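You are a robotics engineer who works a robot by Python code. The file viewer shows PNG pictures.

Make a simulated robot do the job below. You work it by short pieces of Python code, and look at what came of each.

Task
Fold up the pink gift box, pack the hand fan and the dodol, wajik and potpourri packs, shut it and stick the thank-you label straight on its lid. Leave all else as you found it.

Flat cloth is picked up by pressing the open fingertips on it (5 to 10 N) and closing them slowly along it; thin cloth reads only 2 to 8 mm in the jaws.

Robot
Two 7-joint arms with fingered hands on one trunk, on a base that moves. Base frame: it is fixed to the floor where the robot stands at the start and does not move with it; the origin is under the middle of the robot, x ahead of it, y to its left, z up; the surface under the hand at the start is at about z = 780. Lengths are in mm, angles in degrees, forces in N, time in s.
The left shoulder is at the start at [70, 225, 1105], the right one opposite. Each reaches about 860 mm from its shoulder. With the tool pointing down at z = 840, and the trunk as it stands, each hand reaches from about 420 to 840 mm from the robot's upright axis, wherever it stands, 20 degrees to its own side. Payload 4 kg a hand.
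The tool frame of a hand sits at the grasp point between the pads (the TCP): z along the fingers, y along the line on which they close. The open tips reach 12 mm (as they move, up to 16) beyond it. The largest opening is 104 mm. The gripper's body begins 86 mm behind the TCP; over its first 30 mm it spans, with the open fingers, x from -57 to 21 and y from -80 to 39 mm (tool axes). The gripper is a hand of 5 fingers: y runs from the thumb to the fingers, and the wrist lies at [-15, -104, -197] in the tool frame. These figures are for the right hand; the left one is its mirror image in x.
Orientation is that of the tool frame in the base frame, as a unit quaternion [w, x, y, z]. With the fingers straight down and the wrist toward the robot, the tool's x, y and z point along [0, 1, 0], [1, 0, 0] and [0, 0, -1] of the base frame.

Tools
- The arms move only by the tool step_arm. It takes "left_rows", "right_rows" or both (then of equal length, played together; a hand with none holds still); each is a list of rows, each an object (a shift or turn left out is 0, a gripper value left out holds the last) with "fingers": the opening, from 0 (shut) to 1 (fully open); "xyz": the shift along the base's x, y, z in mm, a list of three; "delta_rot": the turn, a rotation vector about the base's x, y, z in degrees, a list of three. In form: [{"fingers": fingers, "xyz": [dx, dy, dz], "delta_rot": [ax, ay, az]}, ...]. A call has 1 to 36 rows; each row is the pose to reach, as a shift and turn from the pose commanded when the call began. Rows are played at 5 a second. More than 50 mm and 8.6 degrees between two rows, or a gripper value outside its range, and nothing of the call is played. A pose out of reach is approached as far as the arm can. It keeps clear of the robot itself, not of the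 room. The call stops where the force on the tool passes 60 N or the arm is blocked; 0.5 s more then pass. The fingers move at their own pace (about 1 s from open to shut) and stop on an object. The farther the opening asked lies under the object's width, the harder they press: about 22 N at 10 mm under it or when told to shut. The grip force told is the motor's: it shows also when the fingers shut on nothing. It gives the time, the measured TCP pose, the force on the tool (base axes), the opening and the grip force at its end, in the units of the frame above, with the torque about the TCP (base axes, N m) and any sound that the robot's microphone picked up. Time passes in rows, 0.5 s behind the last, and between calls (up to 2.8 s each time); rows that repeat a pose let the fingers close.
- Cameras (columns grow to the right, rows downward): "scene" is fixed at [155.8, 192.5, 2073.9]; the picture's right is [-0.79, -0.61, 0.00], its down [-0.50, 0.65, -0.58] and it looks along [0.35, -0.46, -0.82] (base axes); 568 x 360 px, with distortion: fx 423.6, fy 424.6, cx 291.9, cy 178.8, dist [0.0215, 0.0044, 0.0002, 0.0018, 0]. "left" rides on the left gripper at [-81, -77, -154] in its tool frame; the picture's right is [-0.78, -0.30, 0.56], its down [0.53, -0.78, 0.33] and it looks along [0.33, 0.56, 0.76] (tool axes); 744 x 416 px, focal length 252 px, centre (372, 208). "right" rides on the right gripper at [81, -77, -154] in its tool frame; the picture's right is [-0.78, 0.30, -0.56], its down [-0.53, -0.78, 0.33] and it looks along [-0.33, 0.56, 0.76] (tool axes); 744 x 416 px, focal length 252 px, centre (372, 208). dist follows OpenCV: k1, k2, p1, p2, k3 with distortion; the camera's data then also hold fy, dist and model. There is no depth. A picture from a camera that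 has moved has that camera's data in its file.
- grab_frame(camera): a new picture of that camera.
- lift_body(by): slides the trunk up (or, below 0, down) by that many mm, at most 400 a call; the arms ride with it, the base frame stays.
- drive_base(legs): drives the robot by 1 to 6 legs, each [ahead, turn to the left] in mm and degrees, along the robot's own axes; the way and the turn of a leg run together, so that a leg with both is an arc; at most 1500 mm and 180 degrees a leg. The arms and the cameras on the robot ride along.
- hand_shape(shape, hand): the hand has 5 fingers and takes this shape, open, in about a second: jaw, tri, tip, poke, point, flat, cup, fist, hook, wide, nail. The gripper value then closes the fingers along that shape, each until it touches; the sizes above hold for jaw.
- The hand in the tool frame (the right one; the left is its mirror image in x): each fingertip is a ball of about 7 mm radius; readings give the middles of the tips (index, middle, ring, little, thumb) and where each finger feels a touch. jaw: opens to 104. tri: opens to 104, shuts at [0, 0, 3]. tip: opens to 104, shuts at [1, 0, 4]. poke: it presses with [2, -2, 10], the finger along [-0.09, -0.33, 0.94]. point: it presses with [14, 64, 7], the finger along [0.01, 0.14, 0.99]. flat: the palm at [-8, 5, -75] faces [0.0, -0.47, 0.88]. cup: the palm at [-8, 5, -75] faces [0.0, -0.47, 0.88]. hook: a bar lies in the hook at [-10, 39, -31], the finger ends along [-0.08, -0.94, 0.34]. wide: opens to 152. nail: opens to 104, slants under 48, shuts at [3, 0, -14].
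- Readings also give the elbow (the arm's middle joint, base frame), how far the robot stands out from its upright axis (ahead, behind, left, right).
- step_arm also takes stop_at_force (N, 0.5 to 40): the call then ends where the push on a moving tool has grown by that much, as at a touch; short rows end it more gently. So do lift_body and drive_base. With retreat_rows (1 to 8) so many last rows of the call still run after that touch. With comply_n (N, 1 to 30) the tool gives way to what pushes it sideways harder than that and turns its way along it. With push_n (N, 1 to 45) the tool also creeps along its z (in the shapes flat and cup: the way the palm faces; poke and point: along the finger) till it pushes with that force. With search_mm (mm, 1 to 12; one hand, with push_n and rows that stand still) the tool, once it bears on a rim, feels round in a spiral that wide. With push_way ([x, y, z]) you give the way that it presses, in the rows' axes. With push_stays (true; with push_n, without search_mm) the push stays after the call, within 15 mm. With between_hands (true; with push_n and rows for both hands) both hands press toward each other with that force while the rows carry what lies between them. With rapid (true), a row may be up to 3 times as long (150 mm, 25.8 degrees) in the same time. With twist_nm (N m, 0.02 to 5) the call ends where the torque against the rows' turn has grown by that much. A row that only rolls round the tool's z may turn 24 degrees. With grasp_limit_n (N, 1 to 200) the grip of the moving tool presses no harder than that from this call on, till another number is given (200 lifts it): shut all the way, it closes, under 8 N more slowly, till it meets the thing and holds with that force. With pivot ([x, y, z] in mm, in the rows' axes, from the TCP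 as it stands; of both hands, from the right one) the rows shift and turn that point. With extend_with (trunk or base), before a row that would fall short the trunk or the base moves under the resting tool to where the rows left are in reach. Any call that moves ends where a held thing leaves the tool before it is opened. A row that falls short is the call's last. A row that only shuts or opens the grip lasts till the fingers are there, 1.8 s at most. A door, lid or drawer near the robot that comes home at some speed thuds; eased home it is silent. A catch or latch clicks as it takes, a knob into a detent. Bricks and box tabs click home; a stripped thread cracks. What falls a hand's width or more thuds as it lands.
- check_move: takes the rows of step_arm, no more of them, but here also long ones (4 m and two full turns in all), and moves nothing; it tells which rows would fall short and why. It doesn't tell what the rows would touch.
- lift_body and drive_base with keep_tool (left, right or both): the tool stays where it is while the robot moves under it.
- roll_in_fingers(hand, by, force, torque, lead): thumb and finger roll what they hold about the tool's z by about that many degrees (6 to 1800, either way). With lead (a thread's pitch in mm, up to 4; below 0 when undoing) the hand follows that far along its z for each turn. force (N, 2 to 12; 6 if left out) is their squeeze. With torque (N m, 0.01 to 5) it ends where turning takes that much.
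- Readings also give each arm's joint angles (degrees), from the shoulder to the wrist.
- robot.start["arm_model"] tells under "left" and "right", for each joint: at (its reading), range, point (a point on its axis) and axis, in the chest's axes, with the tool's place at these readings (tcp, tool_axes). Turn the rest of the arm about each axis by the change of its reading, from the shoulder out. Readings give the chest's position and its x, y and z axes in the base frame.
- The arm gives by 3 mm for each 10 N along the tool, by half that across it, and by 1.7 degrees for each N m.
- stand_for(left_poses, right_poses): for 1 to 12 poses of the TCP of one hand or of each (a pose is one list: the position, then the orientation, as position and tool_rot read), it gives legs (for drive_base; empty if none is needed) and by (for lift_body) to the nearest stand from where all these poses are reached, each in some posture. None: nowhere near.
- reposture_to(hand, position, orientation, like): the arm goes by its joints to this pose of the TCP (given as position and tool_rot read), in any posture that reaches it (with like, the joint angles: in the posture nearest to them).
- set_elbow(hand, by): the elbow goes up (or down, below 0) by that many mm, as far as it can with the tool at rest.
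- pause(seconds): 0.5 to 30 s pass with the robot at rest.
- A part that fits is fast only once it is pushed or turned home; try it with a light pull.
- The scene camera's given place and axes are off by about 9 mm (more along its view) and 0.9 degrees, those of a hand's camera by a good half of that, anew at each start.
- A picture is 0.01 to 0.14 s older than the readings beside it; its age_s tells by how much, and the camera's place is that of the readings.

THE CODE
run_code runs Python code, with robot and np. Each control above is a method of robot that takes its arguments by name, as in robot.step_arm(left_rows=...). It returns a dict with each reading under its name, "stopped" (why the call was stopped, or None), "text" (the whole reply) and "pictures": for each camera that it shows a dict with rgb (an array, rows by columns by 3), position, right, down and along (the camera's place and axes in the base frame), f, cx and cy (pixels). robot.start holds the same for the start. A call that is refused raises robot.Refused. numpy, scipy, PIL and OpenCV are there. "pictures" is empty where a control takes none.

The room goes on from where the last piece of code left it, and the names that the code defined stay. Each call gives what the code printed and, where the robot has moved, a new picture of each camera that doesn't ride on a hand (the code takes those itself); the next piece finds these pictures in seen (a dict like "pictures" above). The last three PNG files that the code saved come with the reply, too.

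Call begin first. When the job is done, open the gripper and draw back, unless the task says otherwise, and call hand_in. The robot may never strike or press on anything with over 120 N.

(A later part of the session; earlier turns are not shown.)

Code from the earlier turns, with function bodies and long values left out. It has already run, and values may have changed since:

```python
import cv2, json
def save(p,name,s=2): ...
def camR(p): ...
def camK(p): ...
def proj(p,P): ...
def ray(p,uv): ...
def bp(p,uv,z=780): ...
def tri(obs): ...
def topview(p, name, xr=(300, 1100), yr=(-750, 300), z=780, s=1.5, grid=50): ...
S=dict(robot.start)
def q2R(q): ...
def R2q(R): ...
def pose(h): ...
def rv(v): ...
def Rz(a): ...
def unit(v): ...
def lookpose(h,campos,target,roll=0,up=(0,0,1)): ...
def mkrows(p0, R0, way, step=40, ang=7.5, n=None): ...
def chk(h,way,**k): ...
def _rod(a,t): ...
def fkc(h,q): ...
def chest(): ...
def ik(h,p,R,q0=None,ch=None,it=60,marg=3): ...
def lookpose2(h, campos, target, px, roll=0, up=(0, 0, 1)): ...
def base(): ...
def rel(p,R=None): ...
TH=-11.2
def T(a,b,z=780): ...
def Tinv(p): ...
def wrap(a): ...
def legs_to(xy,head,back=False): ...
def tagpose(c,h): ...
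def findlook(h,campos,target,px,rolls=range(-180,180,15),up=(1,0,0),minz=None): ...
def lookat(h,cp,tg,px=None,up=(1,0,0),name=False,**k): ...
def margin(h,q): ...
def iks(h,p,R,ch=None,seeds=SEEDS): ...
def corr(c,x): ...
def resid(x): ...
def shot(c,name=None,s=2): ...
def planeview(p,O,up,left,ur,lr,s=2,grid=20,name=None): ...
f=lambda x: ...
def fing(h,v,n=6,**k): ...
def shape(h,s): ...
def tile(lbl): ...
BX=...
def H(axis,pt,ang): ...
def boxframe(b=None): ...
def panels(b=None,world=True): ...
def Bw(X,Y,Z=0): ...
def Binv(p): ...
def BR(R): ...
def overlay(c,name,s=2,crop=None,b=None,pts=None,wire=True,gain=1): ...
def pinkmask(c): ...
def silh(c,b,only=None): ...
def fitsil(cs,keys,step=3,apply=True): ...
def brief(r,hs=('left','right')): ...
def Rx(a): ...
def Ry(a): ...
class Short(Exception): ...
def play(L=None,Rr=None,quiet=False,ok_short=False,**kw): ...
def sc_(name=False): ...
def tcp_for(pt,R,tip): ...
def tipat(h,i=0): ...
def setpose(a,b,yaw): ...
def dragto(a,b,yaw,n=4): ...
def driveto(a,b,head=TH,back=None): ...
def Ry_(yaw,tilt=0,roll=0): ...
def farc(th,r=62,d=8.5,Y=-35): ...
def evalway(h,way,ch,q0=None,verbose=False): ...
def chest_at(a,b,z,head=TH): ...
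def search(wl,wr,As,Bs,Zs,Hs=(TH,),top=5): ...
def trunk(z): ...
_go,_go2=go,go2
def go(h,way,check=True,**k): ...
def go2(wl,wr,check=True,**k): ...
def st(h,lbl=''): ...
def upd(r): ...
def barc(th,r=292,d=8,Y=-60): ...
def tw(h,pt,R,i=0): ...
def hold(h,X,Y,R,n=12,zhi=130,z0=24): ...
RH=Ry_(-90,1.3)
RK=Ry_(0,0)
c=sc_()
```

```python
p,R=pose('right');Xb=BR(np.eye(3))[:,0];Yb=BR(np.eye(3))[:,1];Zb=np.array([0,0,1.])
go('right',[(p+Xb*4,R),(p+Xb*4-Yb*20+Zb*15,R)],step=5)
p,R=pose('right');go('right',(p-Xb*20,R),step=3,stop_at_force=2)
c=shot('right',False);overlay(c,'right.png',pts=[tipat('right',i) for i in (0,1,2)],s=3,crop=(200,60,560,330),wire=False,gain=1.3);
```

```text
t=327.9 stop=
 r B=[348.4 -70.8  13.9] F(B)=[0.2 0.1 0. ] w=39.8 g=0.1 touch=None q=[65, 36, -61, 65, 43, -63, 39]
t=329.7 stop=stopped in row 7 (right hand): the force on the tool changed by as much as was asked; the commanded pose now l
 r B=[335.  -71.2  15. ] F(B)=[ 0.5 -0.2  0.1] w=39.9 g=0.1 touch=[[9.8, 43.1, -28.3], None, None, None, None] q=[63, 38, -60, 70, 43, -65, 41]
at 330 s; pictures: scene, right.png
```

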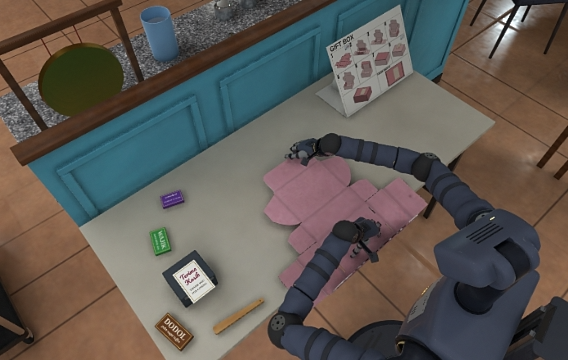

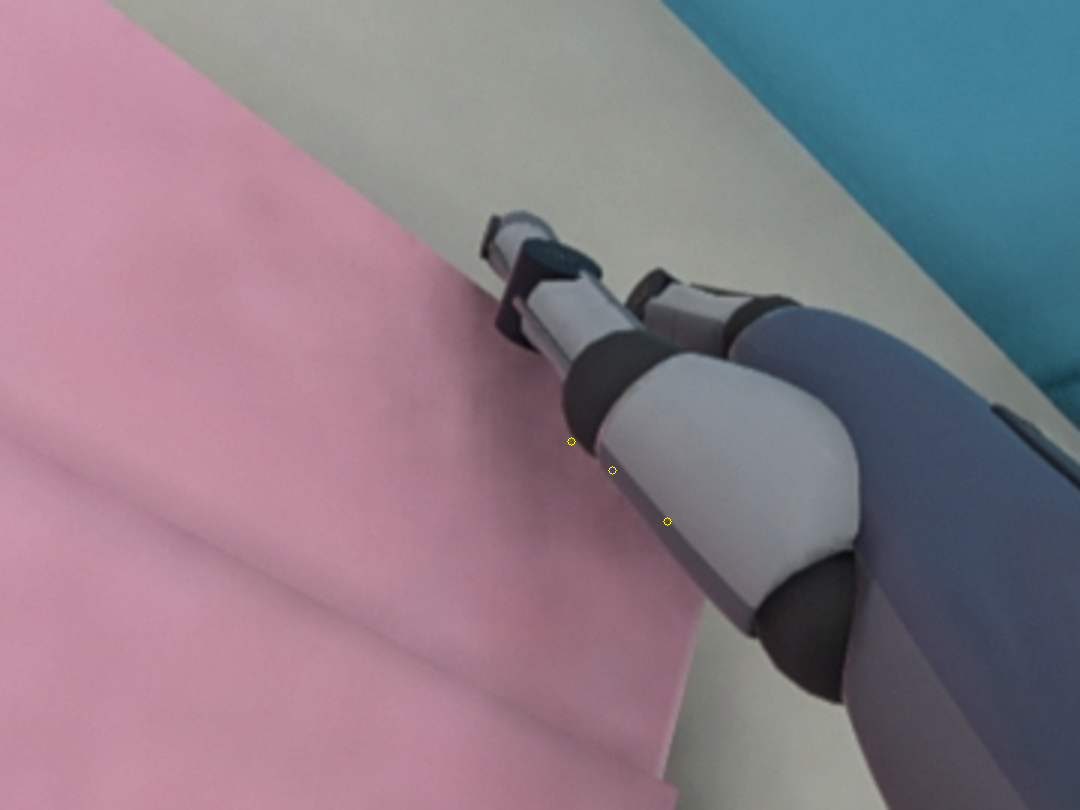

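```python
go('left',[(Bw(-40,0,16),RH)],step=2,quiet=True)
go('left',[(Bw(-38,0,26),RH),(Bw(26,0,32),RH)],step=12,quiet=True)
_go('left',(Bw(26,0,13),RH),step=3,quiet=True,stop_at_force=8)
p,R=pose('left');_go('left',(p,R),hold=4,push_n=16,push_stays=True,push_way=[0,0,-1]);st('right')
cl=shot('left',False);cs=[sc_(),cl];BX['B']=7;fitsil(cs,['x','y','yaw','B'],step=3);print(Tinv([BX['x'],BX['y'],0]))
overlay(cl,'left.png',s=1.5)
c=shot('right',False);overlay(c,'right.png',pts=[tipat('right',i) for i in (0,1,2)],s=1.5);
```

```text
t=336.0 stop=
 l B=[25.7 -2.2 11.5] F(B)=[-1.1  3.  16.6] w=98.6 g=0.1 touch=[None, [8.2, 60.9, 10.8], None, None, [0.4, -60.4, 6.8]] q=[64, 3, -77, 86, 79, -62, -27]
 tip [368.2 -64.6  34.3] F [-0.1 -0.6 -0.2] [[8.9, 42.3, -27.5], None, None, None, None]
fit {'x': 387.3, 'y': -481.8, 'yaw': -10.7, 'B': 8.6} 14831 5557
[   5.5 -397.4    0. ]
at 336 s; pictures: scene, left.png, right.png
```

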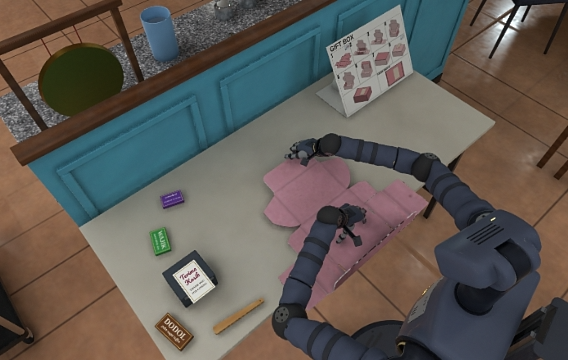

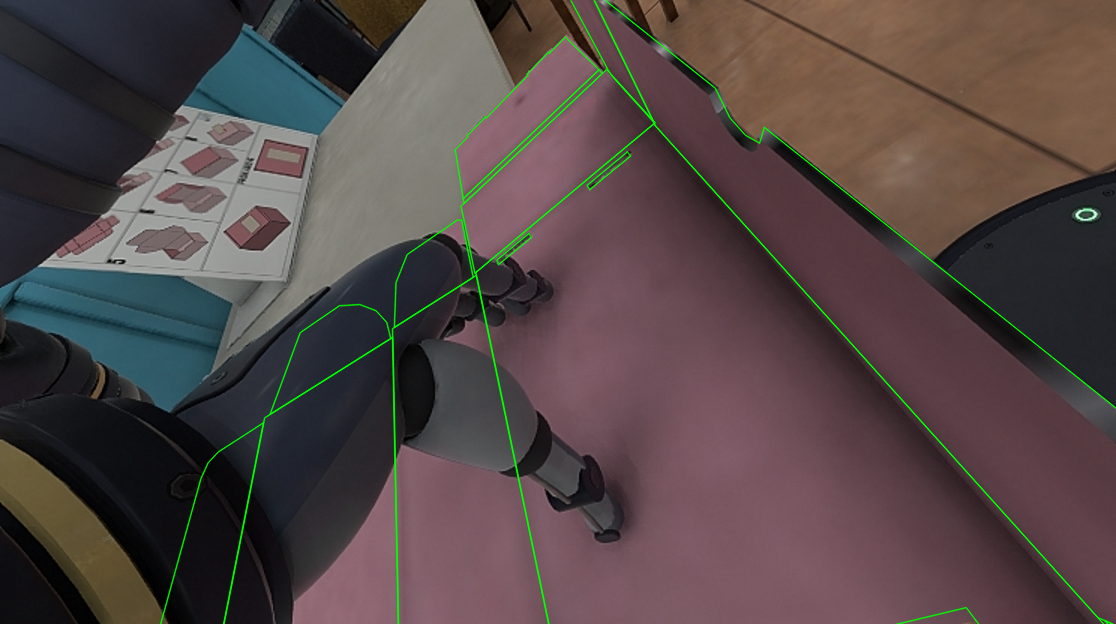

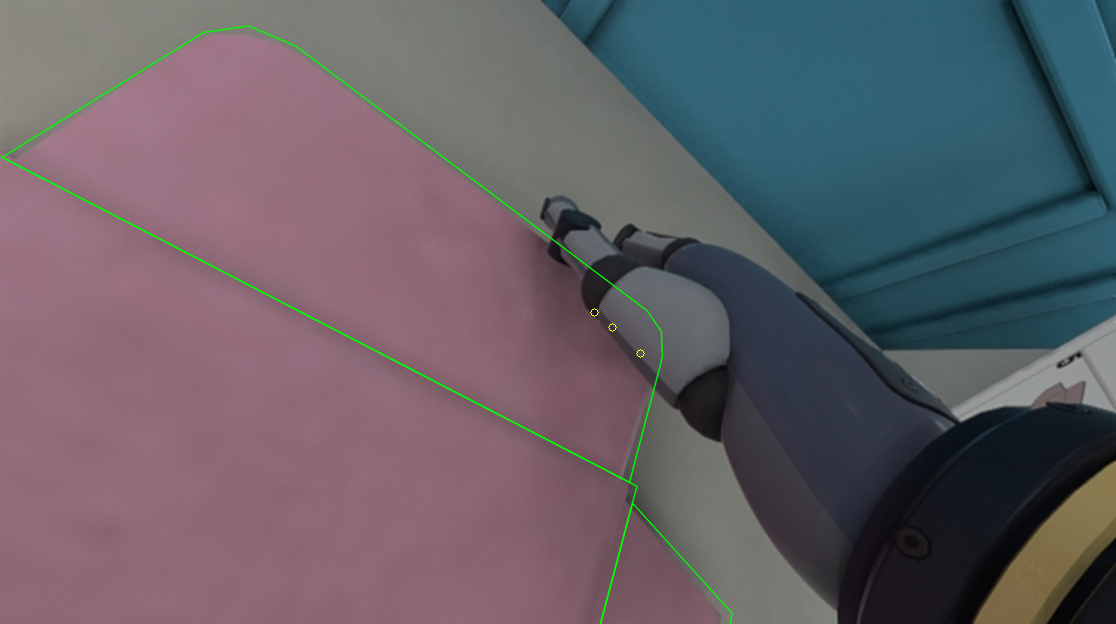

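```python
print(Binv(tipat('right')))
Y0=Binv(tipat('right'))[1]
def bw(th,r): return tw('right',barc(th,r=r,Y=Y0),Ry_(0,0.45*(th-8)))
for ths in([(12,298),(18,298)],[(26,297),(34,296)],[(44,295),(54,294)]):
    r=go('right',[bw(*t) for t in ths],step=10,hold=2,quiet=True,stop_at_force=6);st('right',ths[-1]);st('left')
    if r['stopped']: break
BX['B']=54;c=sc_();overlay(c,'scene.png',crop=(230,120,450,320),s=4)
c=shot('right',False);overlay(c,'right.png',pts=[tipat('right',i) for i in (0,1,2)],s=1.5);
```

```text
[373.9 -65.7  34.3]
(18, 298) tip [364.8 -63.8  82.3] F [ 0.1  0.  -1.2] [[9.2, 37.6, -24.9], None, None, None, None]
 tip [ 24.9 -55.   12.3] F [-0.8  3.7 16.1] [None, [8.4, 62.0, 11.2], None, None, [0.1, -63.5, 6.1]]
(34, 296) tip [323.4 -67.3 159.6] F [ 0.3  0.3 -0.2] [[8.6, 30.2, -22.3], None, None, None, None]
 tip [ 24.9 -55.2  12.4] F [-1.3  4.7 16.6] [None, [8.1, 61.9, 10.2], None, None, [0.3, -64.1, 5.0]]
(54, 294) tip [257.7 -64.7 236.7] F [ 0.2 -0.8 -0.6] [None, None, [-30.0, 27.1, -21.2], None, None]
 tip [ 24.8 -55.3  12.3] F [-1.3  4.1 15.8] [None, [8.2, 62.2, 10.3], None, None, [-0.5, -63.9, 5.5]]
at 348 s; pictures: scene, scene.png, right.png
```

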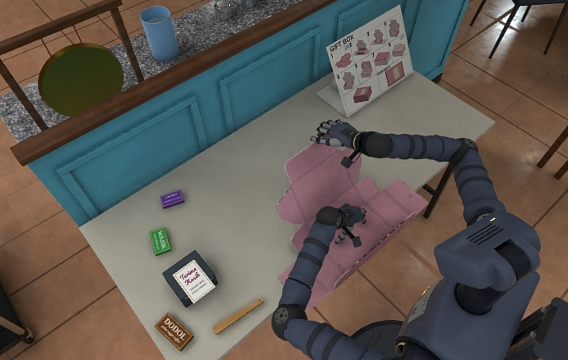

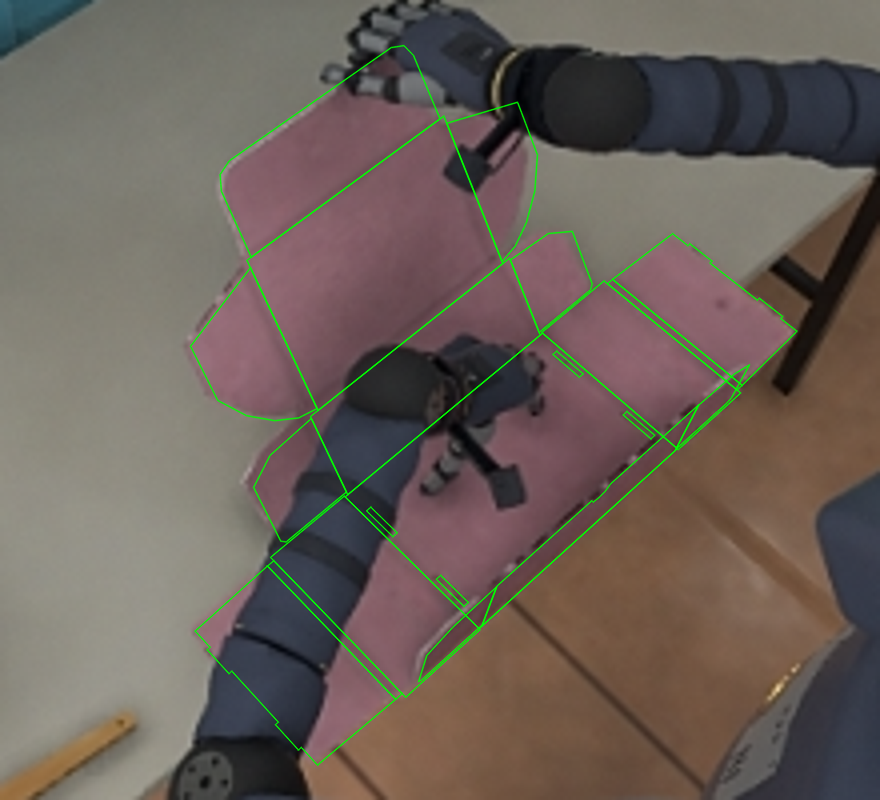

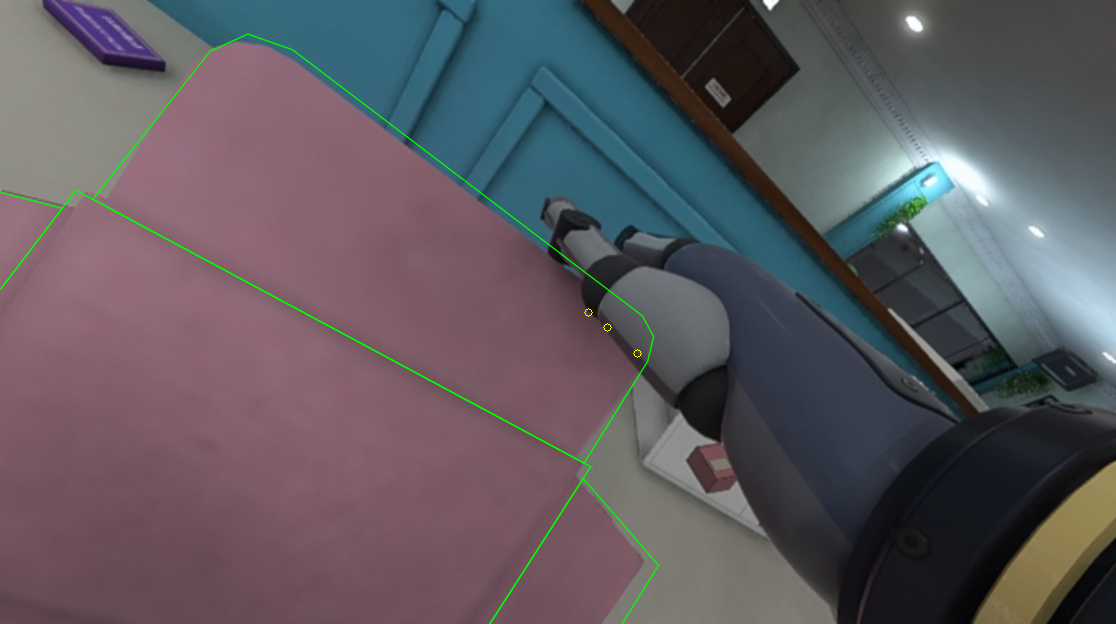

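```python
for th in(44,36,28,20):
    go('right',bw(th,297),step=12,hold=1,quiet=True);st('right',th)
    if not S.get('right_touch'): break
go('right',[bw(th-3,310),bw(th-3,345)],step=12,quiet=True);st('right')
BX['B']=th;BX['lid']=3
cs=[sc_(),shot('right',False)];fitsil(cs,['B','lid','tuck'],step=4)
overlay(cs[0],'scene.png',crop=(230,120,450,320),s=4);
```

```text
44 tip [297.3 -65.5 201. ] F [ 0.2 -0.7 -1. ] [None, None, [-27.8, 27.9, -21.2], None, None]
36 tip [321.5 -67.2 168.4] F [ 1.8 -1.  -0.6] [None, None, [-27.8, 28.5, -20.9], None, None]
28 tip [342.2 -64.6 135.8] F [0.2 0.4 0.5] [None, None, [-29.3, 30.0, -22.4], None, None]
20 tip [359.9 -65.7  95.7] F [ 0.2 -0.9  0.4] None
 tip [407.8 -64.3  95.2] F [ 0.4 -0.1 -0.1] None
fit {'B': 14.5, 'lid': 2.3, 'tuck': 4.3} 17667 3293
at 355 s; pictures: scene, scene.png
```

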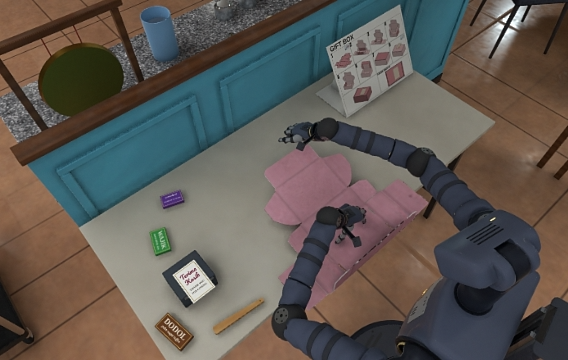

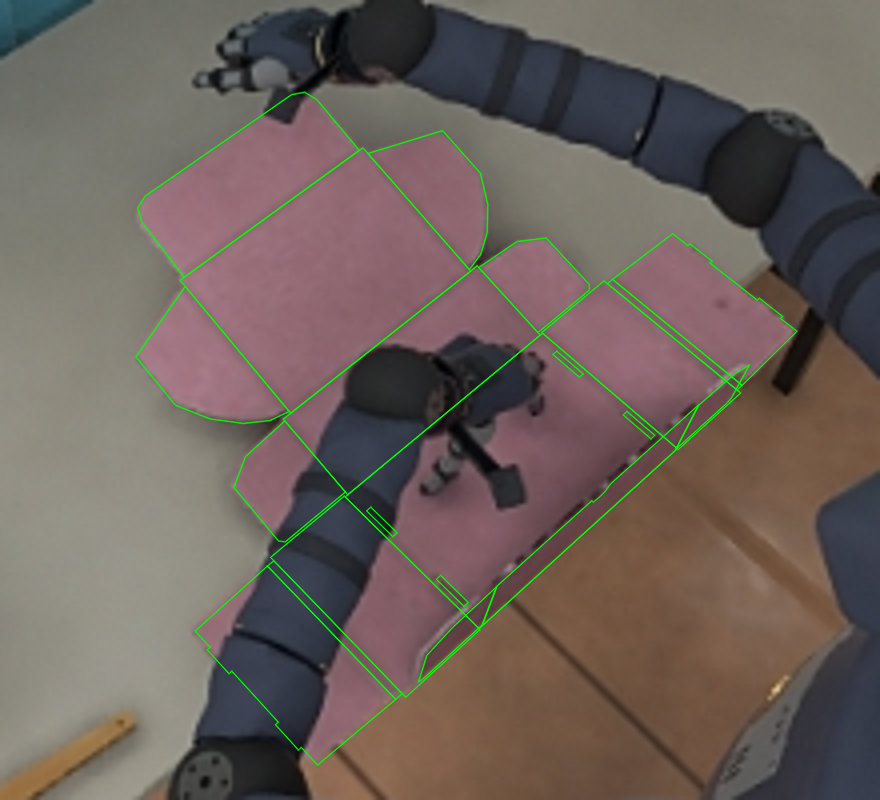

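```python
p,R=pose('right');go('right',[(p+Zb*110,R),(Bw(150,-380,200),Ry_(20,10))],quiet=True)
shape('right','point')
RH=Ry_(-90,1.3)
go('left',(Bw(32,0,24),RH),step=2,quiet=True);st('left')
go('left',(Bw(32,0,55),RH),step=6,quiet=True);st('left')
c=shot('left',False);overlay(c,'left.png',s=1.5);
```

```text
tip [ 25.6 -55.5  11.3] F [0.2 1.2 1.3] [None, [10.8, 63.0, 11.3], None, None, None]
 tip [ 26.3 -56.7  53.1] F [ 0.  -0.1 -0.3] None
at 363 s; pictures: scene, left.png
```

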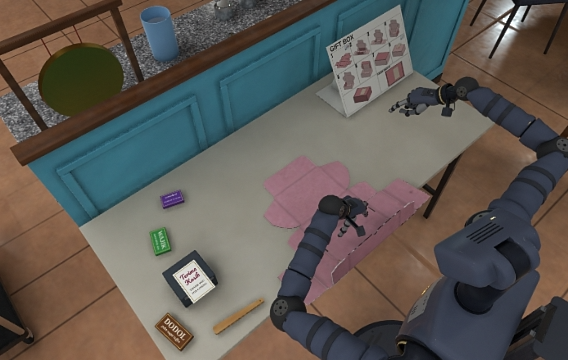

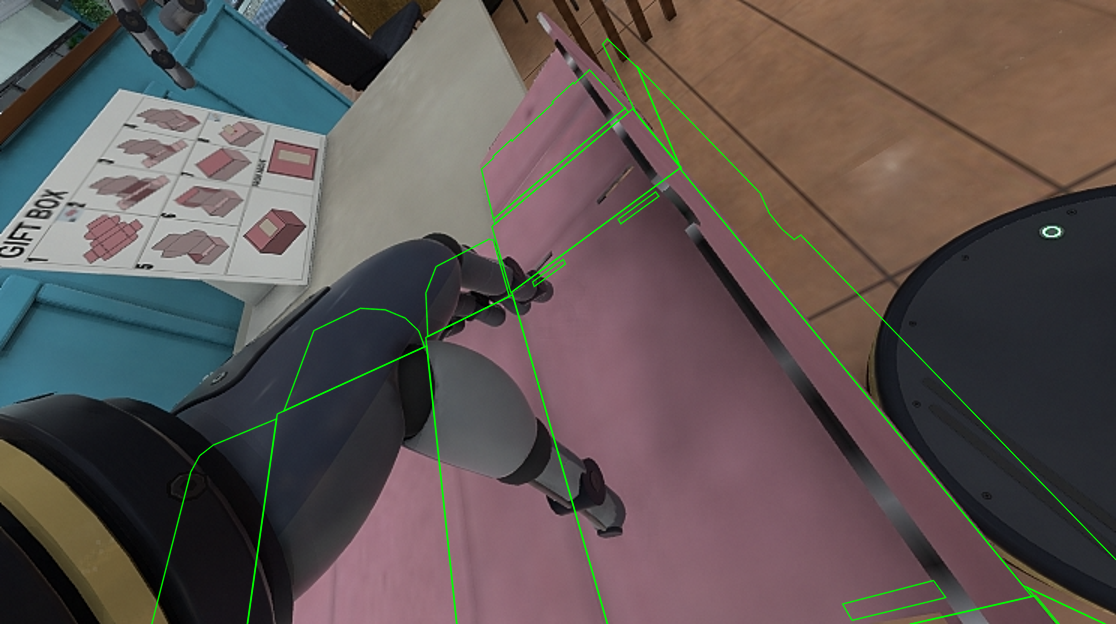

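```python
def press(h,X,Y,R,n=16,z1=13,step=4):
    _go(h,(Bw(X,Y,z1),R),step=step,quiet=True,stop_at_force=8)
    p,R=pose(h);_go(h,(p,R),hold=3,push_n=n,push_stays=True,push_way=[0,0,-1])
go('left',(Bw(32,-128,55),RH),step=25,quiet=True)
press('left',32,-128,RH)
cl=shot('left',False);cs=[sc_(),cl];fitsil(cs,['x','y','yaw','B'],step=3);print(Tinv([BX['x'],BX['y'],0]))
def iarc(s,th,r=66,d=8.5,X=-48,h=207):
    t=np.radians(th);return Bw(X,s*(h+r*np.cos(t)+d*np.sin(t)),1.5+r*np.sin(t)-d*np.cos(t))
RS=Ry_(55,40)
way=[tw('right',Bw(-20,-400,150),Ry_(40,20)),tw('right',Bw(-55,-330,30),RS),tw('right',Bw(-55,-325,-22),RS),tw('right',Bw(-48,-276,-22),RS)]
go('right',way,step=25)
c=shot('right',False);overlay(c,'right.png',pts=[tipat('right')],s=1.5);
```

```text
t=368.8 stop=
 l B=[  32.7 -130.2   10.9] F(B)=[ 0.3  1.6 16. ] w=98.3 g=0.1 touch=[None, [7.9, 61.8, 11.7], None, None, [0.3, -60.4, 6.3]] q=[72, -18, -88, 62, 87, -52, -26]
fit {'x': 432.0, 'y': -396.7, 'yaw': -21.7, 'B': 62.8} 87559 37527
[  32.8 -305.3    0. ]
Traceback (most recent call last):
  File "code57", line 12, in <module>
    go('right',way,step=25)
    ~~^^^^^^^^^^^^^^^^^^^^^
  File "code36", line 9, in go
    if not t.startswith('every'): raise Short(t[:330])
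                                  ^^^^^^^^^^^^^^^^^^^^
Short: right hand would fall short: row 3, 7 (row 3: joint 2, 5 at its end (1 is at the shoulder); short by 8.0 mm and 0.0 degrees; another posture of the arm reaches the last pose; with extend_with the robot looks for a place from which the rows are in reach)
right fingertips at the last pose, as now bent (base frame): [[283.0, -632.0
at 369 s; pictures: scene
```

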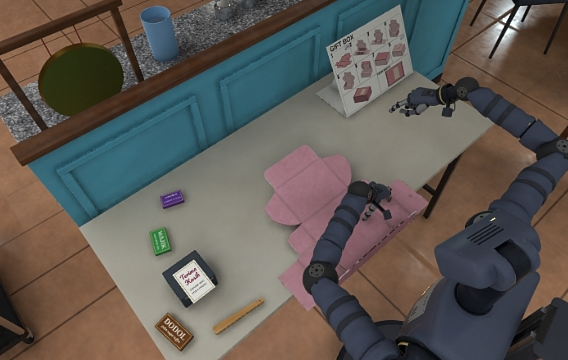

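```python
def clipnear(c,P,zn=12):
    d=(P-c['position'])@c['along']-zn;out=[]
    for i in range(len(P)):
        j=(i+1)%len(P)
        if d[i]>=0: out.append(P[i])
        if d[i]*d[j]<0: out.append(P[i]+(P[j]-P[i])*d[i]/(d[i]-d[j]))
    return np.array(out)
def silh(c,b,only=None):
    h,w=c['rgb'].shape[:2];m=np.zeros((h*2,w*2),np.uint8)
    for n,(P,M) in panels(b).items():
        if n.startswith('slot'): continue
        P=clipnear(c,P)
        if len(P)<3: continue
        cv2.fillPoly(m,[np.round((proj(c,P)*2-0.5)*16).astype(np.int32)],255,cv2.LINE_8,4)
    return cv2.resize(m,(w,h),interpolation=cv2.INTER_AREA)/255.
_fitsil=fitsil
def fitsil(cs,keys,step=3,apply=True,lim=25):
    old=dict(BX);_fitsil(cs,keys,step,apply)
    if any(abs(BX[k]-old[k])>(lim if k!='yaw' else 8) for k in keys): BX.update(old);raise RuntimeError('fit jumped')
BX.update(x=387.3,y=-481.8,yaw=-10.7,B=15)
fitsil(cs,['x','y','yaw','B'],step=3);print(Tinv([BX['x'],BX['y'],0]))
overlay(cl,'left.png',s=1.5)
print(S['right_joint angles'])
RS=Ry_(55,40)
way=[tw('right',Bw(-20,-400,150),Ry_(40,20)),tw('right',Bw(-55,-330,30),RS),tw('right',Bw(-55,-325,-22),RS),tw('right',Bw(-48,-276,-22),RS),tw('right',iarc(-1,60),RS)]
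print(evalway('right',way,chest(),S['right_joint angles'],True));print(evalway('right',way,chest(),None,True))
```

```text
fit {'x': 387.6, 'y': -482.2, 'yaw': -10.5, 'B': 14.5} 9467 9051
[   5.9 -397.7    0. ]
[57.4, 101.7, -53.5, 91.0, 113.3, -50.0, -23.3]
[ 82.4 127.1 -94.6  90.1 153.  -65.4 -86.6] 0.0 [-435.4 -409.1  332.5]
[ 115.9  125.2 -137.1   77.6  161.   -78.6 -115.7] 0.0 [-407.9 -406.7  218.5]
[ 132.3  131.2 -143.3   70.6  148.2  -82.7 -113.9] 0.1 [-400.9 -383.6  157.7]
[ 129.8  134.5 -143.8   82.4  146.6  -74.2 -111.5] 0.1 [-420.3 -374.3  154.6]
[ 118.2  135.4 -131.8   99.3  148.6  -67.5 -102.5] 0.1 [-450.9 -378.5  192.1]
(np.float64(3.0), np.float64(934.6498036276697))
[101.9 128.4 -97.3  90.1 137.  -72.6 -75.5] 0.0 [-438.8 -405.6  268.4]
[ 125.8  131.3 -133.5   77.6  148.7  -82.5 -107.3] 0.0 [-416.9 -387.8  177.7]
[ 132.8  131.7 -142.8   70.6  147.3  -83.1 -113.4] 0.0 [-401.2 -382.   155.1]
[ 130.4  135.1 -143.4   82.4  145.7  -74.6 -110.9] 0.1 [-420.9 -372.4  151.8]
[ 118.9  135.9 -131.7   99.3  147.7  -68.  -101.7] 0.1 [-451.4 -376.7  188.5]
(np.float64(3.623013581581432), np.float64(931.7773624353025))
at 369 s; pictures: left.png
```

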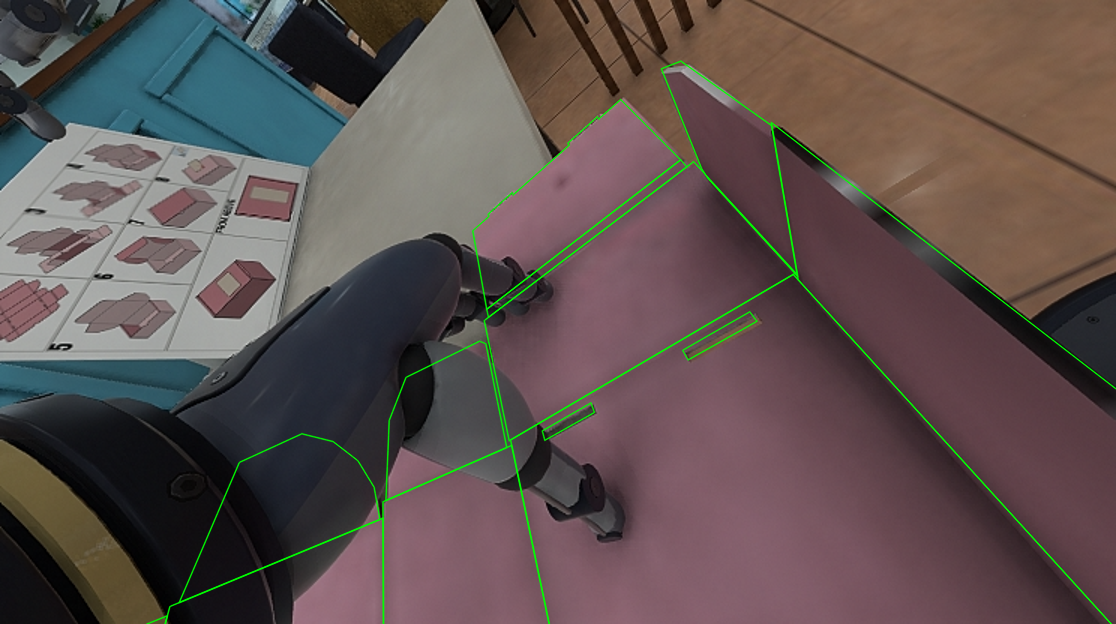

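```python
for yaw in(15,30,45):
  for tilt in(25,40,55):
    RS=Ry_(yaw,tilt)
    way=[tw('right',Bw(40,-340,150),Ry_(20,15)),tw('right',Bw(-55,-325,30),RS),tw('right',Bw(-55,-325,-22),RS),tw('right',Bw(-48,-276,-22),RS),tw('right',iarc(-1,60),RS)]
    print(yaw,tilt,np.round(evalway('right',way,chest(),S['right_joint angles'])),chk('right',way)[:110].split('\n')[0])
```

```text
15 25 [ -50. 1044.] every row is in reach
15 40 [-71. 985.] right hand would fall short: row 2, 3, 4, 5 (row 2: joint 2, 5 at its end (1 is at the shoulder); short by 43.
15 55 [-233.  931.] right hand would fall short: row 2, 3, 4, 5 (row 2: joint 2, 5 at its end (1 is at the shoulder); short by 71.
30 25 [  3. 995.] every row is in reach
30 40 [-11. 963.] every row is in reach
30 55 [-39. 907.] right hand would fall short: row 2, 3, 4, 5 (row 2: joint 2, 5 at its end (1 is at the shoulder); short by 31.
45 25 [  11. 1002.] every row is in reach
45 40 [  5. 939.] every row is in reach
45 55 [-14. 887.] every row is in reach
at 369 s; pictures: scene
```

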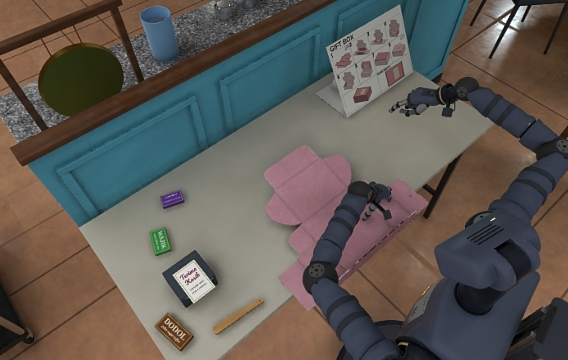

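```python
RS=Ry_(50,32)
way=[tw('right',Bw(40,-340,150),Ry_(20,15)),tw('right',Bw(-45,-322,40),RS),tw('right',Bw(-45,-320,-32),RS),tw('right',Bw(-38,-276,-32),RS)]
go('right',way,step=25)
for ths in([0],[15,30],[45,55]):
    r=go('right',[tw('right',iarc(-1,t,X=-38),RS) for t in ths],step=8,hold=2,quiet=True,stop_at_force=7);st('right',ths[-1])
    if r['stopped']: break
BX['sR']=28;BX['iR']=28
c=shot('left',False);overlay(c,'left.png',s=3,crop=(300,0,650,260))
go('right',[tw('right',iarc(-1,40,X=-38,r=70,d=10),RS),tw('right',Bw(-50,-320,25),RS)],step=12,quiet=True);st('right')
c=shot('left',False);BX['sR']=14;BX['iR']=14;fitsil([c],['sR','iR']);overlay(c,'left2.png',s=3,crop=(300,0,650,260));
```

```text
t=373.1 stop=
 r B=[ -65.3 -323.6  -64.5] F(B)=[-0.   0.1  0.1] w=0.0 g=0.1 touch=None q=[123, 136, -140, 92, 141, -63, -105]
0 tip [ -37.7 -272.2   -7.8] F [ 0.1 -1.1 -0.1] [[17.9, 60.4, -41.2], None, None, None, None]
30 tip [ -37.7 -268.1   27.2] F [-0.5 -0.3 -1.1] [[17.3, 63.3, -29.8], None, None, None, None]
55 tip [ -37.2 -252.8   49. ] F [ 0.  -0.6 -1.6] [[18.1, 65.6, -18.0], None, None, None, None]
 tip [ -48.6 -318.9   23.8] F [-0.1 -0.1 -0.7] None
fit {'sR': 1.2, 'iR': 16.9} 9322 7929
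at 380 s; pictures: scene, left.png, left2.png
```

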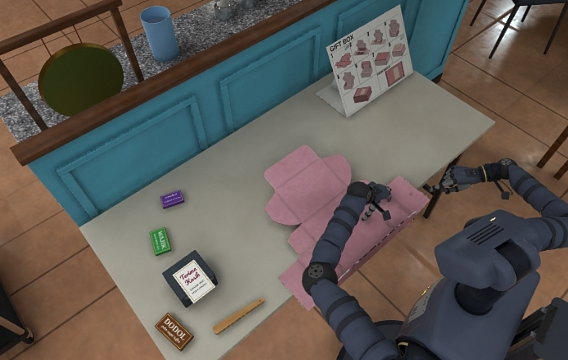

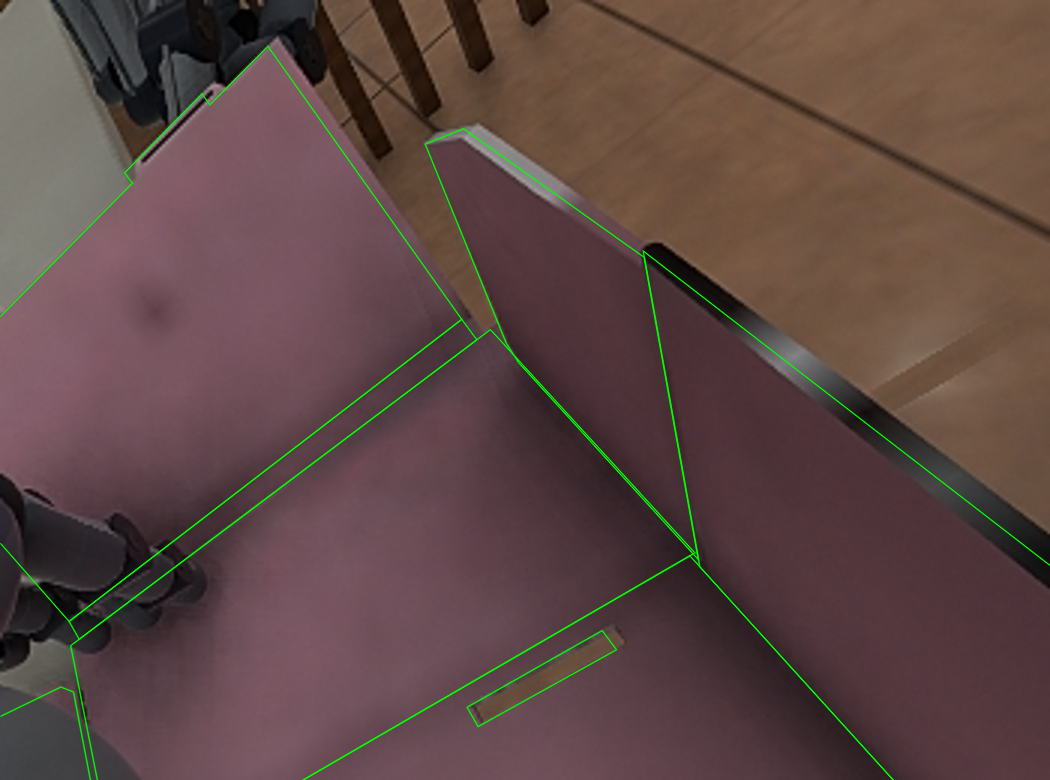

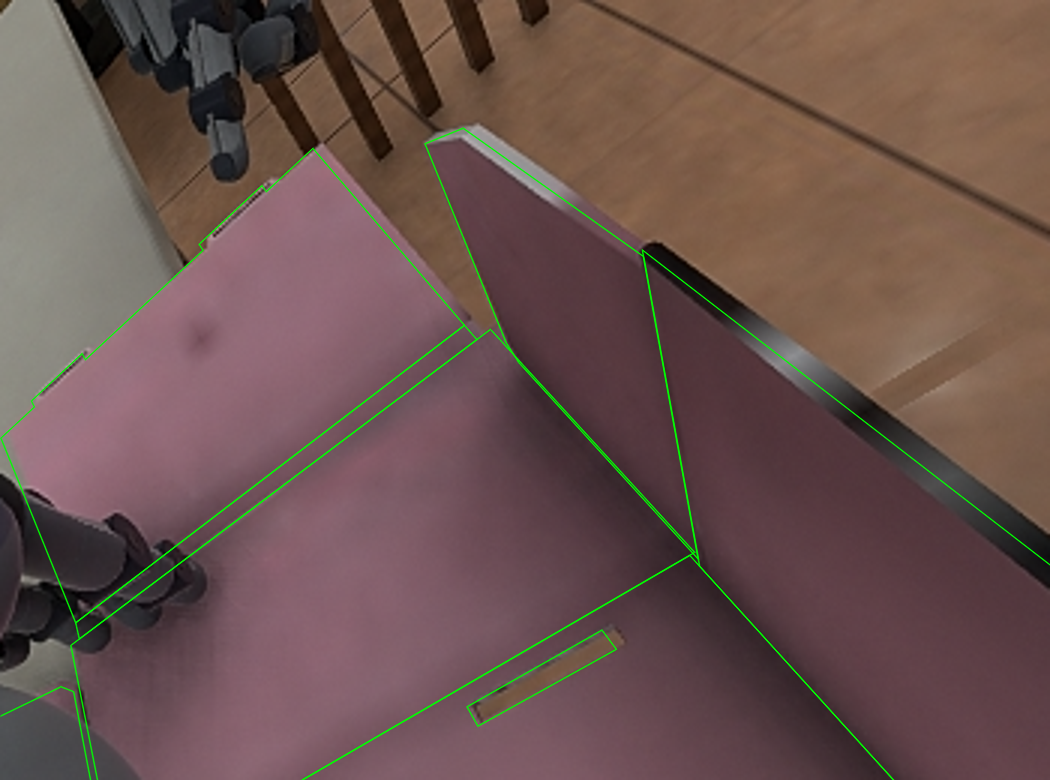

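```python
go('right',[tw('right',Bw(-45,-312,9),RS),tw('right',Bw(-38,-280,5),RS)],step=12,quiet=True)
go('right',[tw('right',iarc(-1,t,X=-38),RS) for t in(20,35,50,62,70)],step=8,hold=2,quiet=True,stop_at_force=7);st('right')
go('right',[tw('right',iarc(-1,50,X=-38,r=70,d=10),RS),tw('right',Bw(-50,-325,40),RS)],step=12,quiet=True);st('right')
c=shot('left',False);BX['sR']=14;BX['iR']=14;fitsil([c],['iR'])
go('right',[tw('right',Bw(0,-345,100),Ry_(40,20)),tw('right',Bw(60,-330,190),Ry_(20,10))],quiet=True)
shape('right','jaw')
go('left',(Bw(32,-128,24),RH),step=3,quiet=True);go('left',(Bw(32,-128,60),RH),step=8,quiet=True)
go('left',[(Bw(40,-100,170),RH),(Bw(60,250,200),Ry_(-30,5))],quiet=True)
shape('left','point')
RHr=Ry_(90,1.3);RSl=Ry_(-50,32)
wl=[tw('left',Bw(40,340,150),Ry_(-20,15)),tw('left',Bw(-45,322,40),RSl),tw('left',Bw(-45,320,-32),RSl),tw('left',Bw(-38,276,-32),RSl),tw('left',iarc(1,70,X=-38),RSl)]
wr=[(Bw(40,0,170),RHr),(Bw(32,128,170),RHr),(Bw(32,128,13),RHr)]
print(chk('left',wl)[:200]);print(chk('right',wr)[:200])
search(wl,wr,(-408,-460,-510),(-300,-400),(1090,1160),Hs=(0,TH))
```

```text
tip [ -35.4 -238.9   58.4] F [-0.1 -1.7 -0.8] [[18.3, 68.1, -2.7], None, None, None, None]
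 tip [ -52.2 -322.8   42.2] F [-0.2  0.7  0.1] None
fit {'iR': 17.2} 7872 7484
every row is in reach
left fingertips at the last pose, as now bent (base frame): [[396.0, -242.0, 835.0], [372.0, -153.0, 847.0], [383.0, -140.0, 850.0], [393.0, -134.0, 851.0], [373.0, -210.0, 844.0
every row is in reach
right fingertips at the last pose, as now bent (base frame): [[448.0, -302.0, 792.0], [465.0, -304.0, 791.0], [481.0, -306.0, 795.0], [496.0, -312.0, 814.0], [432.0, -418.0, 791.
[25.9, -510.0, -400.0, 1160.0, -11.2, 28.0, 26.0, 1056.0, 1033.0]
[25.6, -510.0, -300.0, 1160.0, 0.0, 26.0, 47.0, 1045.0, 1041.0]
[19.5, -460.0, -400.0, 1160.0, -11.2, 20.0, 31.0, 1076.0, 1028.0]
[17.5, -510.0, -300.0, 1160.0, -11.2, 18.0, 42.0, 1035.0, 1033.0]
[17.2, -408.0, -400.0, 1160.0, 0.0, 17.0, 28.0, 1040.0, 1028.0]
at 397 s; pictures: scene
```

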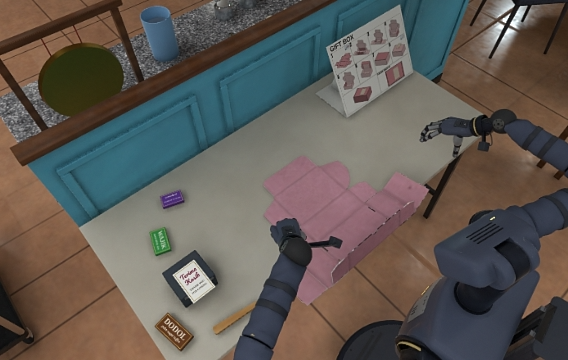

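```python
trunk(1160)
driveto(-495,-398)
go('right',[(Bw(40,-100,190),Ry_(60,1)),(Bw(40,20,170),RHr)],quiet=True) if False else None
go('left',[tw('left',Bw(40,350,170),Ry_(-20,15))],quiet=True)
go('right',[(Bw(40,-100,190),Ry_(60,1)),(Bw(34,128,170),RHr),(Bw(32,128,55),RHr)],quiet=True)
press('right',32,128,RHr)
cr=shot('right',False);cs=[sc_(),cr];fitsil(cs,['x','y','yaw','B'],step=3);print(Tinv([BX['x'],BX['y'],0]))
overlay(cr,'right.png',s=1.5);
```

```text
trunk 1157.6 None
None [-106.8 -384.2  -11. ] [-498.1 -397.6    0. ]
t=418.8 stop=
 r B=[ 35.9 130.3  12.6] F(B)=[-1.1 -2.8 15.1] w=102.8 g=0.0 touch=[None, [-9.6, 60.7, 10.8], None, None, [0.2, -61.7, 7.4]] q=[62, 3, -75, 62, 85, -57, -44]
fit {'x': 389.7, 'y': -476.5, 'yaw': -11.4, 'B': 15.6} 7886 4771
[   6.8 -391.8    0. ]
at 419 s; pictures: scene, right.png
```

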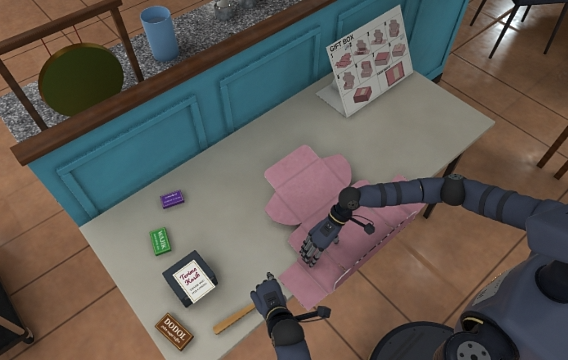

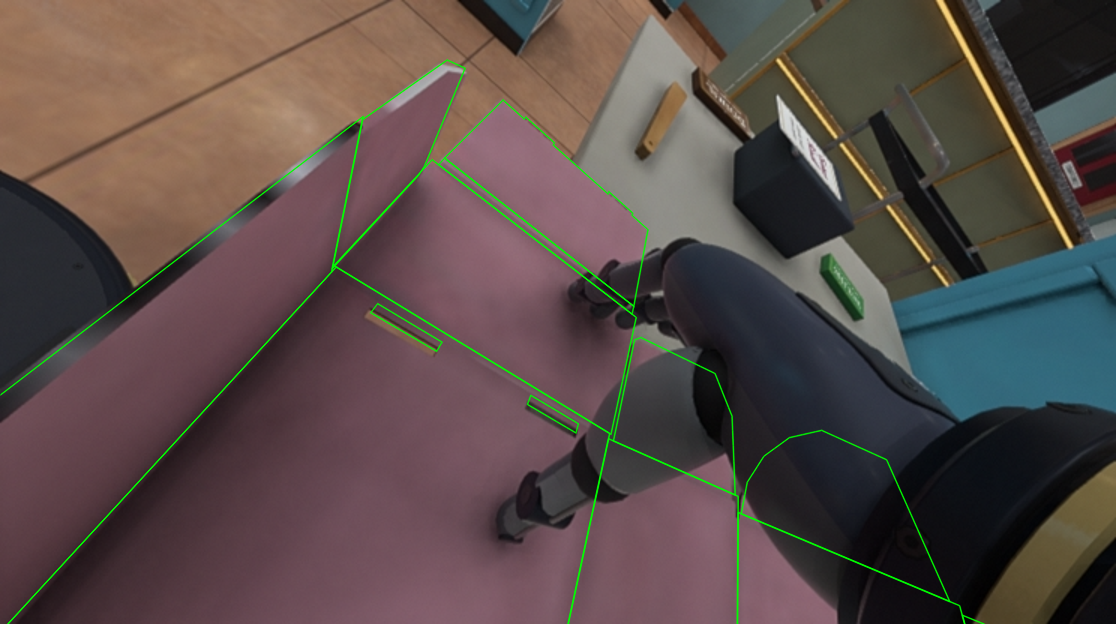

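```python
BX['y']-=3
RSl=Ry_(-50,32)
go('left',[tw('left',Bw(-45,325,50),RSl),tw('left',Bw(-45,320,-32),RSl),tw('left',Bw(-38,276,-32),RSl)],step=25)
for ths in([0,15,30],[45,58,69]):
    r=go('left',[tw('left',iarc(1,t,X=-38),RSl) for t in ths],step=8,hold=2,quiet=True,stop_at_force=7);st('left',ths[-1])
    if r['stopped']: break
go('left',[tw('left',iarc(1,50,X=-38,r=70,d=10),RSl),tw('left',Bw(-50,325,40),RSl)],step=12,quiet=True);st('left')
c=shot('right',False);BX['sL']=14;BX['iL']=14;fitsil([c],['iL']);overlay(c,'right.png',s=1.5);
```

```text
Traceback (most recent call last):
  File "code63", line 4, in <module>
    go('left',[tw('left',Bw(-45,325,50),RSl),tw('left',Bw(-45,320,-32),RSl),tw('left',Bw(-38,276,-32),RSl)],step=25)
    ~~^^^^^^^^^^^^^^^^^^^^^^^^^^^^^^^^^^^^^^^^^^^^^^^^^^^^^^^^^^^^^^^^^^^^^^^^^^^^^^^^^^^^^^^^^^^^^^^^^^^^^^^^^^^^^^
  File "code36", line 9, in go
    if not t.startswith('every'): raise Short(t[:330])
                                  ^^^^^^^^^^^^^^^^^^^^
Short: left hand would fall short: row 3, 4 (row 3: joint 1 at its end (1 is at the shoulder); short by 81.0 mm and 0.0 degrees; another posture of the arm reaches the last pose; with extend_with the robot looks for a place from which the rows are in reach)
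left fingertips at the last pose, as now bent (base frame): [[407.0, -199.0, 74
at 419 s; pictures: scene
```

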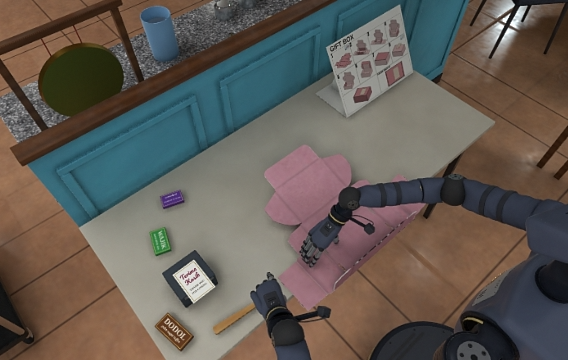

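```python
print(S['left_joint angles'],S['left_elbow'],S['chest position'])
way=[tw('left',Bw(-45,325,50),RSl),tw('left',Bw(-45,320,-32),RSl),tw('left',Bw(-38,276,-32),RSl)]
evalway('left',way,chest(),S['left_joint angles'],True)
for o in iks('left',*way[1]): print(o)
```

```text
[88.6, 94.0, -99.2, 118.3, 75.8, -29.1, 11.5] [64.4, 146.1, 1156.8] [-107.2, -385.3, 1156.6]
[ 110.6   94.9 -144.   104.5  161.   -28.8 -102.4] 46.1 [-448.8  549.1  356.1]
[  -6.7   64.4  -24.4   80.3  158.6  -44.6 -115.8] 0.0 [-437.8  513.5  226. ]
[  -5.2   63.   -27.2   86.4  156.1  -37.2 -113.5] 0.0 [-434.8  509.4  218.3]
(np.float64(63.72759399364662), array([  6. ,  71.2, -46.6,  80.3,  -2.5,  42.8,  51.7]), array([  90.1,  118.9, 1039.1]))
(np.float64(63.72475292261396), array([ 25.1,  74.5, -73.1,  80.3,  12.7,  43.4,  41.6]), array([ 114.9,  119.4, 1063.2]))
(np.float64(63.7206660895135), array([ 18.7,  73.8, -64.5,  80.3,   8.3,  43. ,  44.5]), array([ 107.4,  119.8, 1056.4]))
(np.float64(63.71116072597573), array([  0.4,  69.1, -37.9,  80.3,  -9. ,  43.1,  56.1]), array([  80.1,  117.1, 1028.1]))
(np.float64(63.70190511266068), array([ 32.3,  74.9, -82.4,  80.3,  17.1,  43.9,  38.7]), array([ 122.6,  118.5, 1070. ]))
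(np.float64(62.1271999601908), array([ -3.9,  66.7, -30.2,  80.3, -15.7,  43.7,  60.5]), array([  70.4,  114.1, 1016.5]))
(np.float64(60.961306592350354), array([ -5. ,  65.9, -28. ,  80.3, -17.8,  44. ,  61.9]), array([  67.3,  112.9, 1012.6]))
(np.float64(44.27535999042509), array([  48.1,   74.7, -102.7,   80.3,   26.1,   45.5,   33. ]), array([ 139.6,  114.8, 1083.4]))
(np.float64(13.911289734271179), array([  -9.8,   60.7,  -16.8,   80.3,  150.1,  -46.4, -110.5]), array([ 50.9, 103.5, 989.7]))
at 419 s; pictures: none, as the robot has not moved
```

```python
def jpath(h,q1,n=8):
    q0=np.array(S[h+'_joint angles']);c,C=chest();out=[]
    for f in np.linspace(0,1,n):
        p,R,pts,_=fkc(h,q0+(q1-q0)*f);out.append(Binv(c+C@(p+R@np.array(S[h+'_fingertips'][0]))))
    return np.array(out)
def repost(h,w,like):
    r=upd(robot.reposture_to(hand=h,position=[float(x) for x in w[0]],orientation=R2q(w[1]),like=[float(x) for x in like]));brief(r,[h])
w=tw('left',Bw(-30,345,130),RSl)
q,e,_=ik('left',*w,q0=[40,75,-75,100,12,25,40]);print(q,e);P=jpath('left',q);print(P)
if e<1 and P[:,2].min()>100 and P[:,1].min()>300: repost('left',w,q)
print(chk('left',way+[tw('left',iarc(1,69,X=-38),RSl)])[:200])
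```

```text
[ 48.   92.2 -79.5  96.    0.9  42.1  66. ] 0.13474754113197257
[[ 34.7 347.8 171.1]
 [ 61.7 372.6 184.5]
 [ 76.4 385.8 196.9]
 [ 78.9 387.3 203.7]
 [ 69.6 379.6 201.2]
 [ 48.4 366.6 187.5]
 [ 15.1 353.4 162.9]
 [-30.  344.9 130.1]]
t=421.9 stop=
 l B=[-53.3 393.5 102.2] F(B)=[-1.1  0.4  0.4] w=0.0 g=0.0 touch=None q=[60, 92, -91, 96, 0, 42, 67]
every row is in reach
left fingertips at the last pose, as now bent (base frame): [[399.0, -237.0, 840.0], [377.0, -149.0, 856.0], [388.0, -137.0, 859.0], [398.0, -129.0, 862.0], [377.0, -204.0, 850.0
at 422 s; pictures: scene
```

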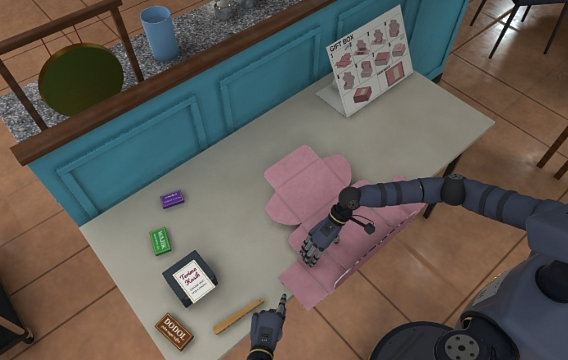

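```python
go('left',[tw('left',Bw(-45,325,50),RSl),tw('left',Bw(-45,320,-32),RSl),tw('left',Bw(-38,276,-32),RSl)],step=25)
for ths in([0,15,30],[45,58,69]):
    r=go('left',[tw('left',iarc(1,t,X=-38),RSl) for t in ths],step=8,hold=2,quiet=True,stop_at_force=7);st('left',ths[-1])
    if r['stopped']: break
go('left',[tw('left',iarc(1,50,X=-38,r=70,d=10),RSl),tw('left',Bw(-50,325,40),RSl)],step=12,quiet=True);st('left')
c=shot('right',False);BX['sL']=14;BX['iL']=14;fitsil([c],['iL']);overlay(c,'right.png',s=1.5);
```

```text
t=426.4 stop=
 l B=[-61.4 326.  -61.5] F(B)=[ 0.3  0.1 -0.4] w=0.0 g=0.0 touch=None q=[42, 73, -94, 85, 25, 39, 32]
30 tip [-35.6 267.5  30.4] F [-0.1 -0.  -1. ] [[-17.5, 62.3, -27.6], None, None, None, None]
69 tip [-39.1 236.1  60.8] F [-0.4  2.1 -1.1] [[-19.2, 67.4, 4.2], None, None, None, None]
 tip [-51.5 327.1  41.1] F [-0.4  0.4 -0.5] None
fit {'iL': 17.8} 3545 3085
at 434 s; pictures: scene, right.png
```

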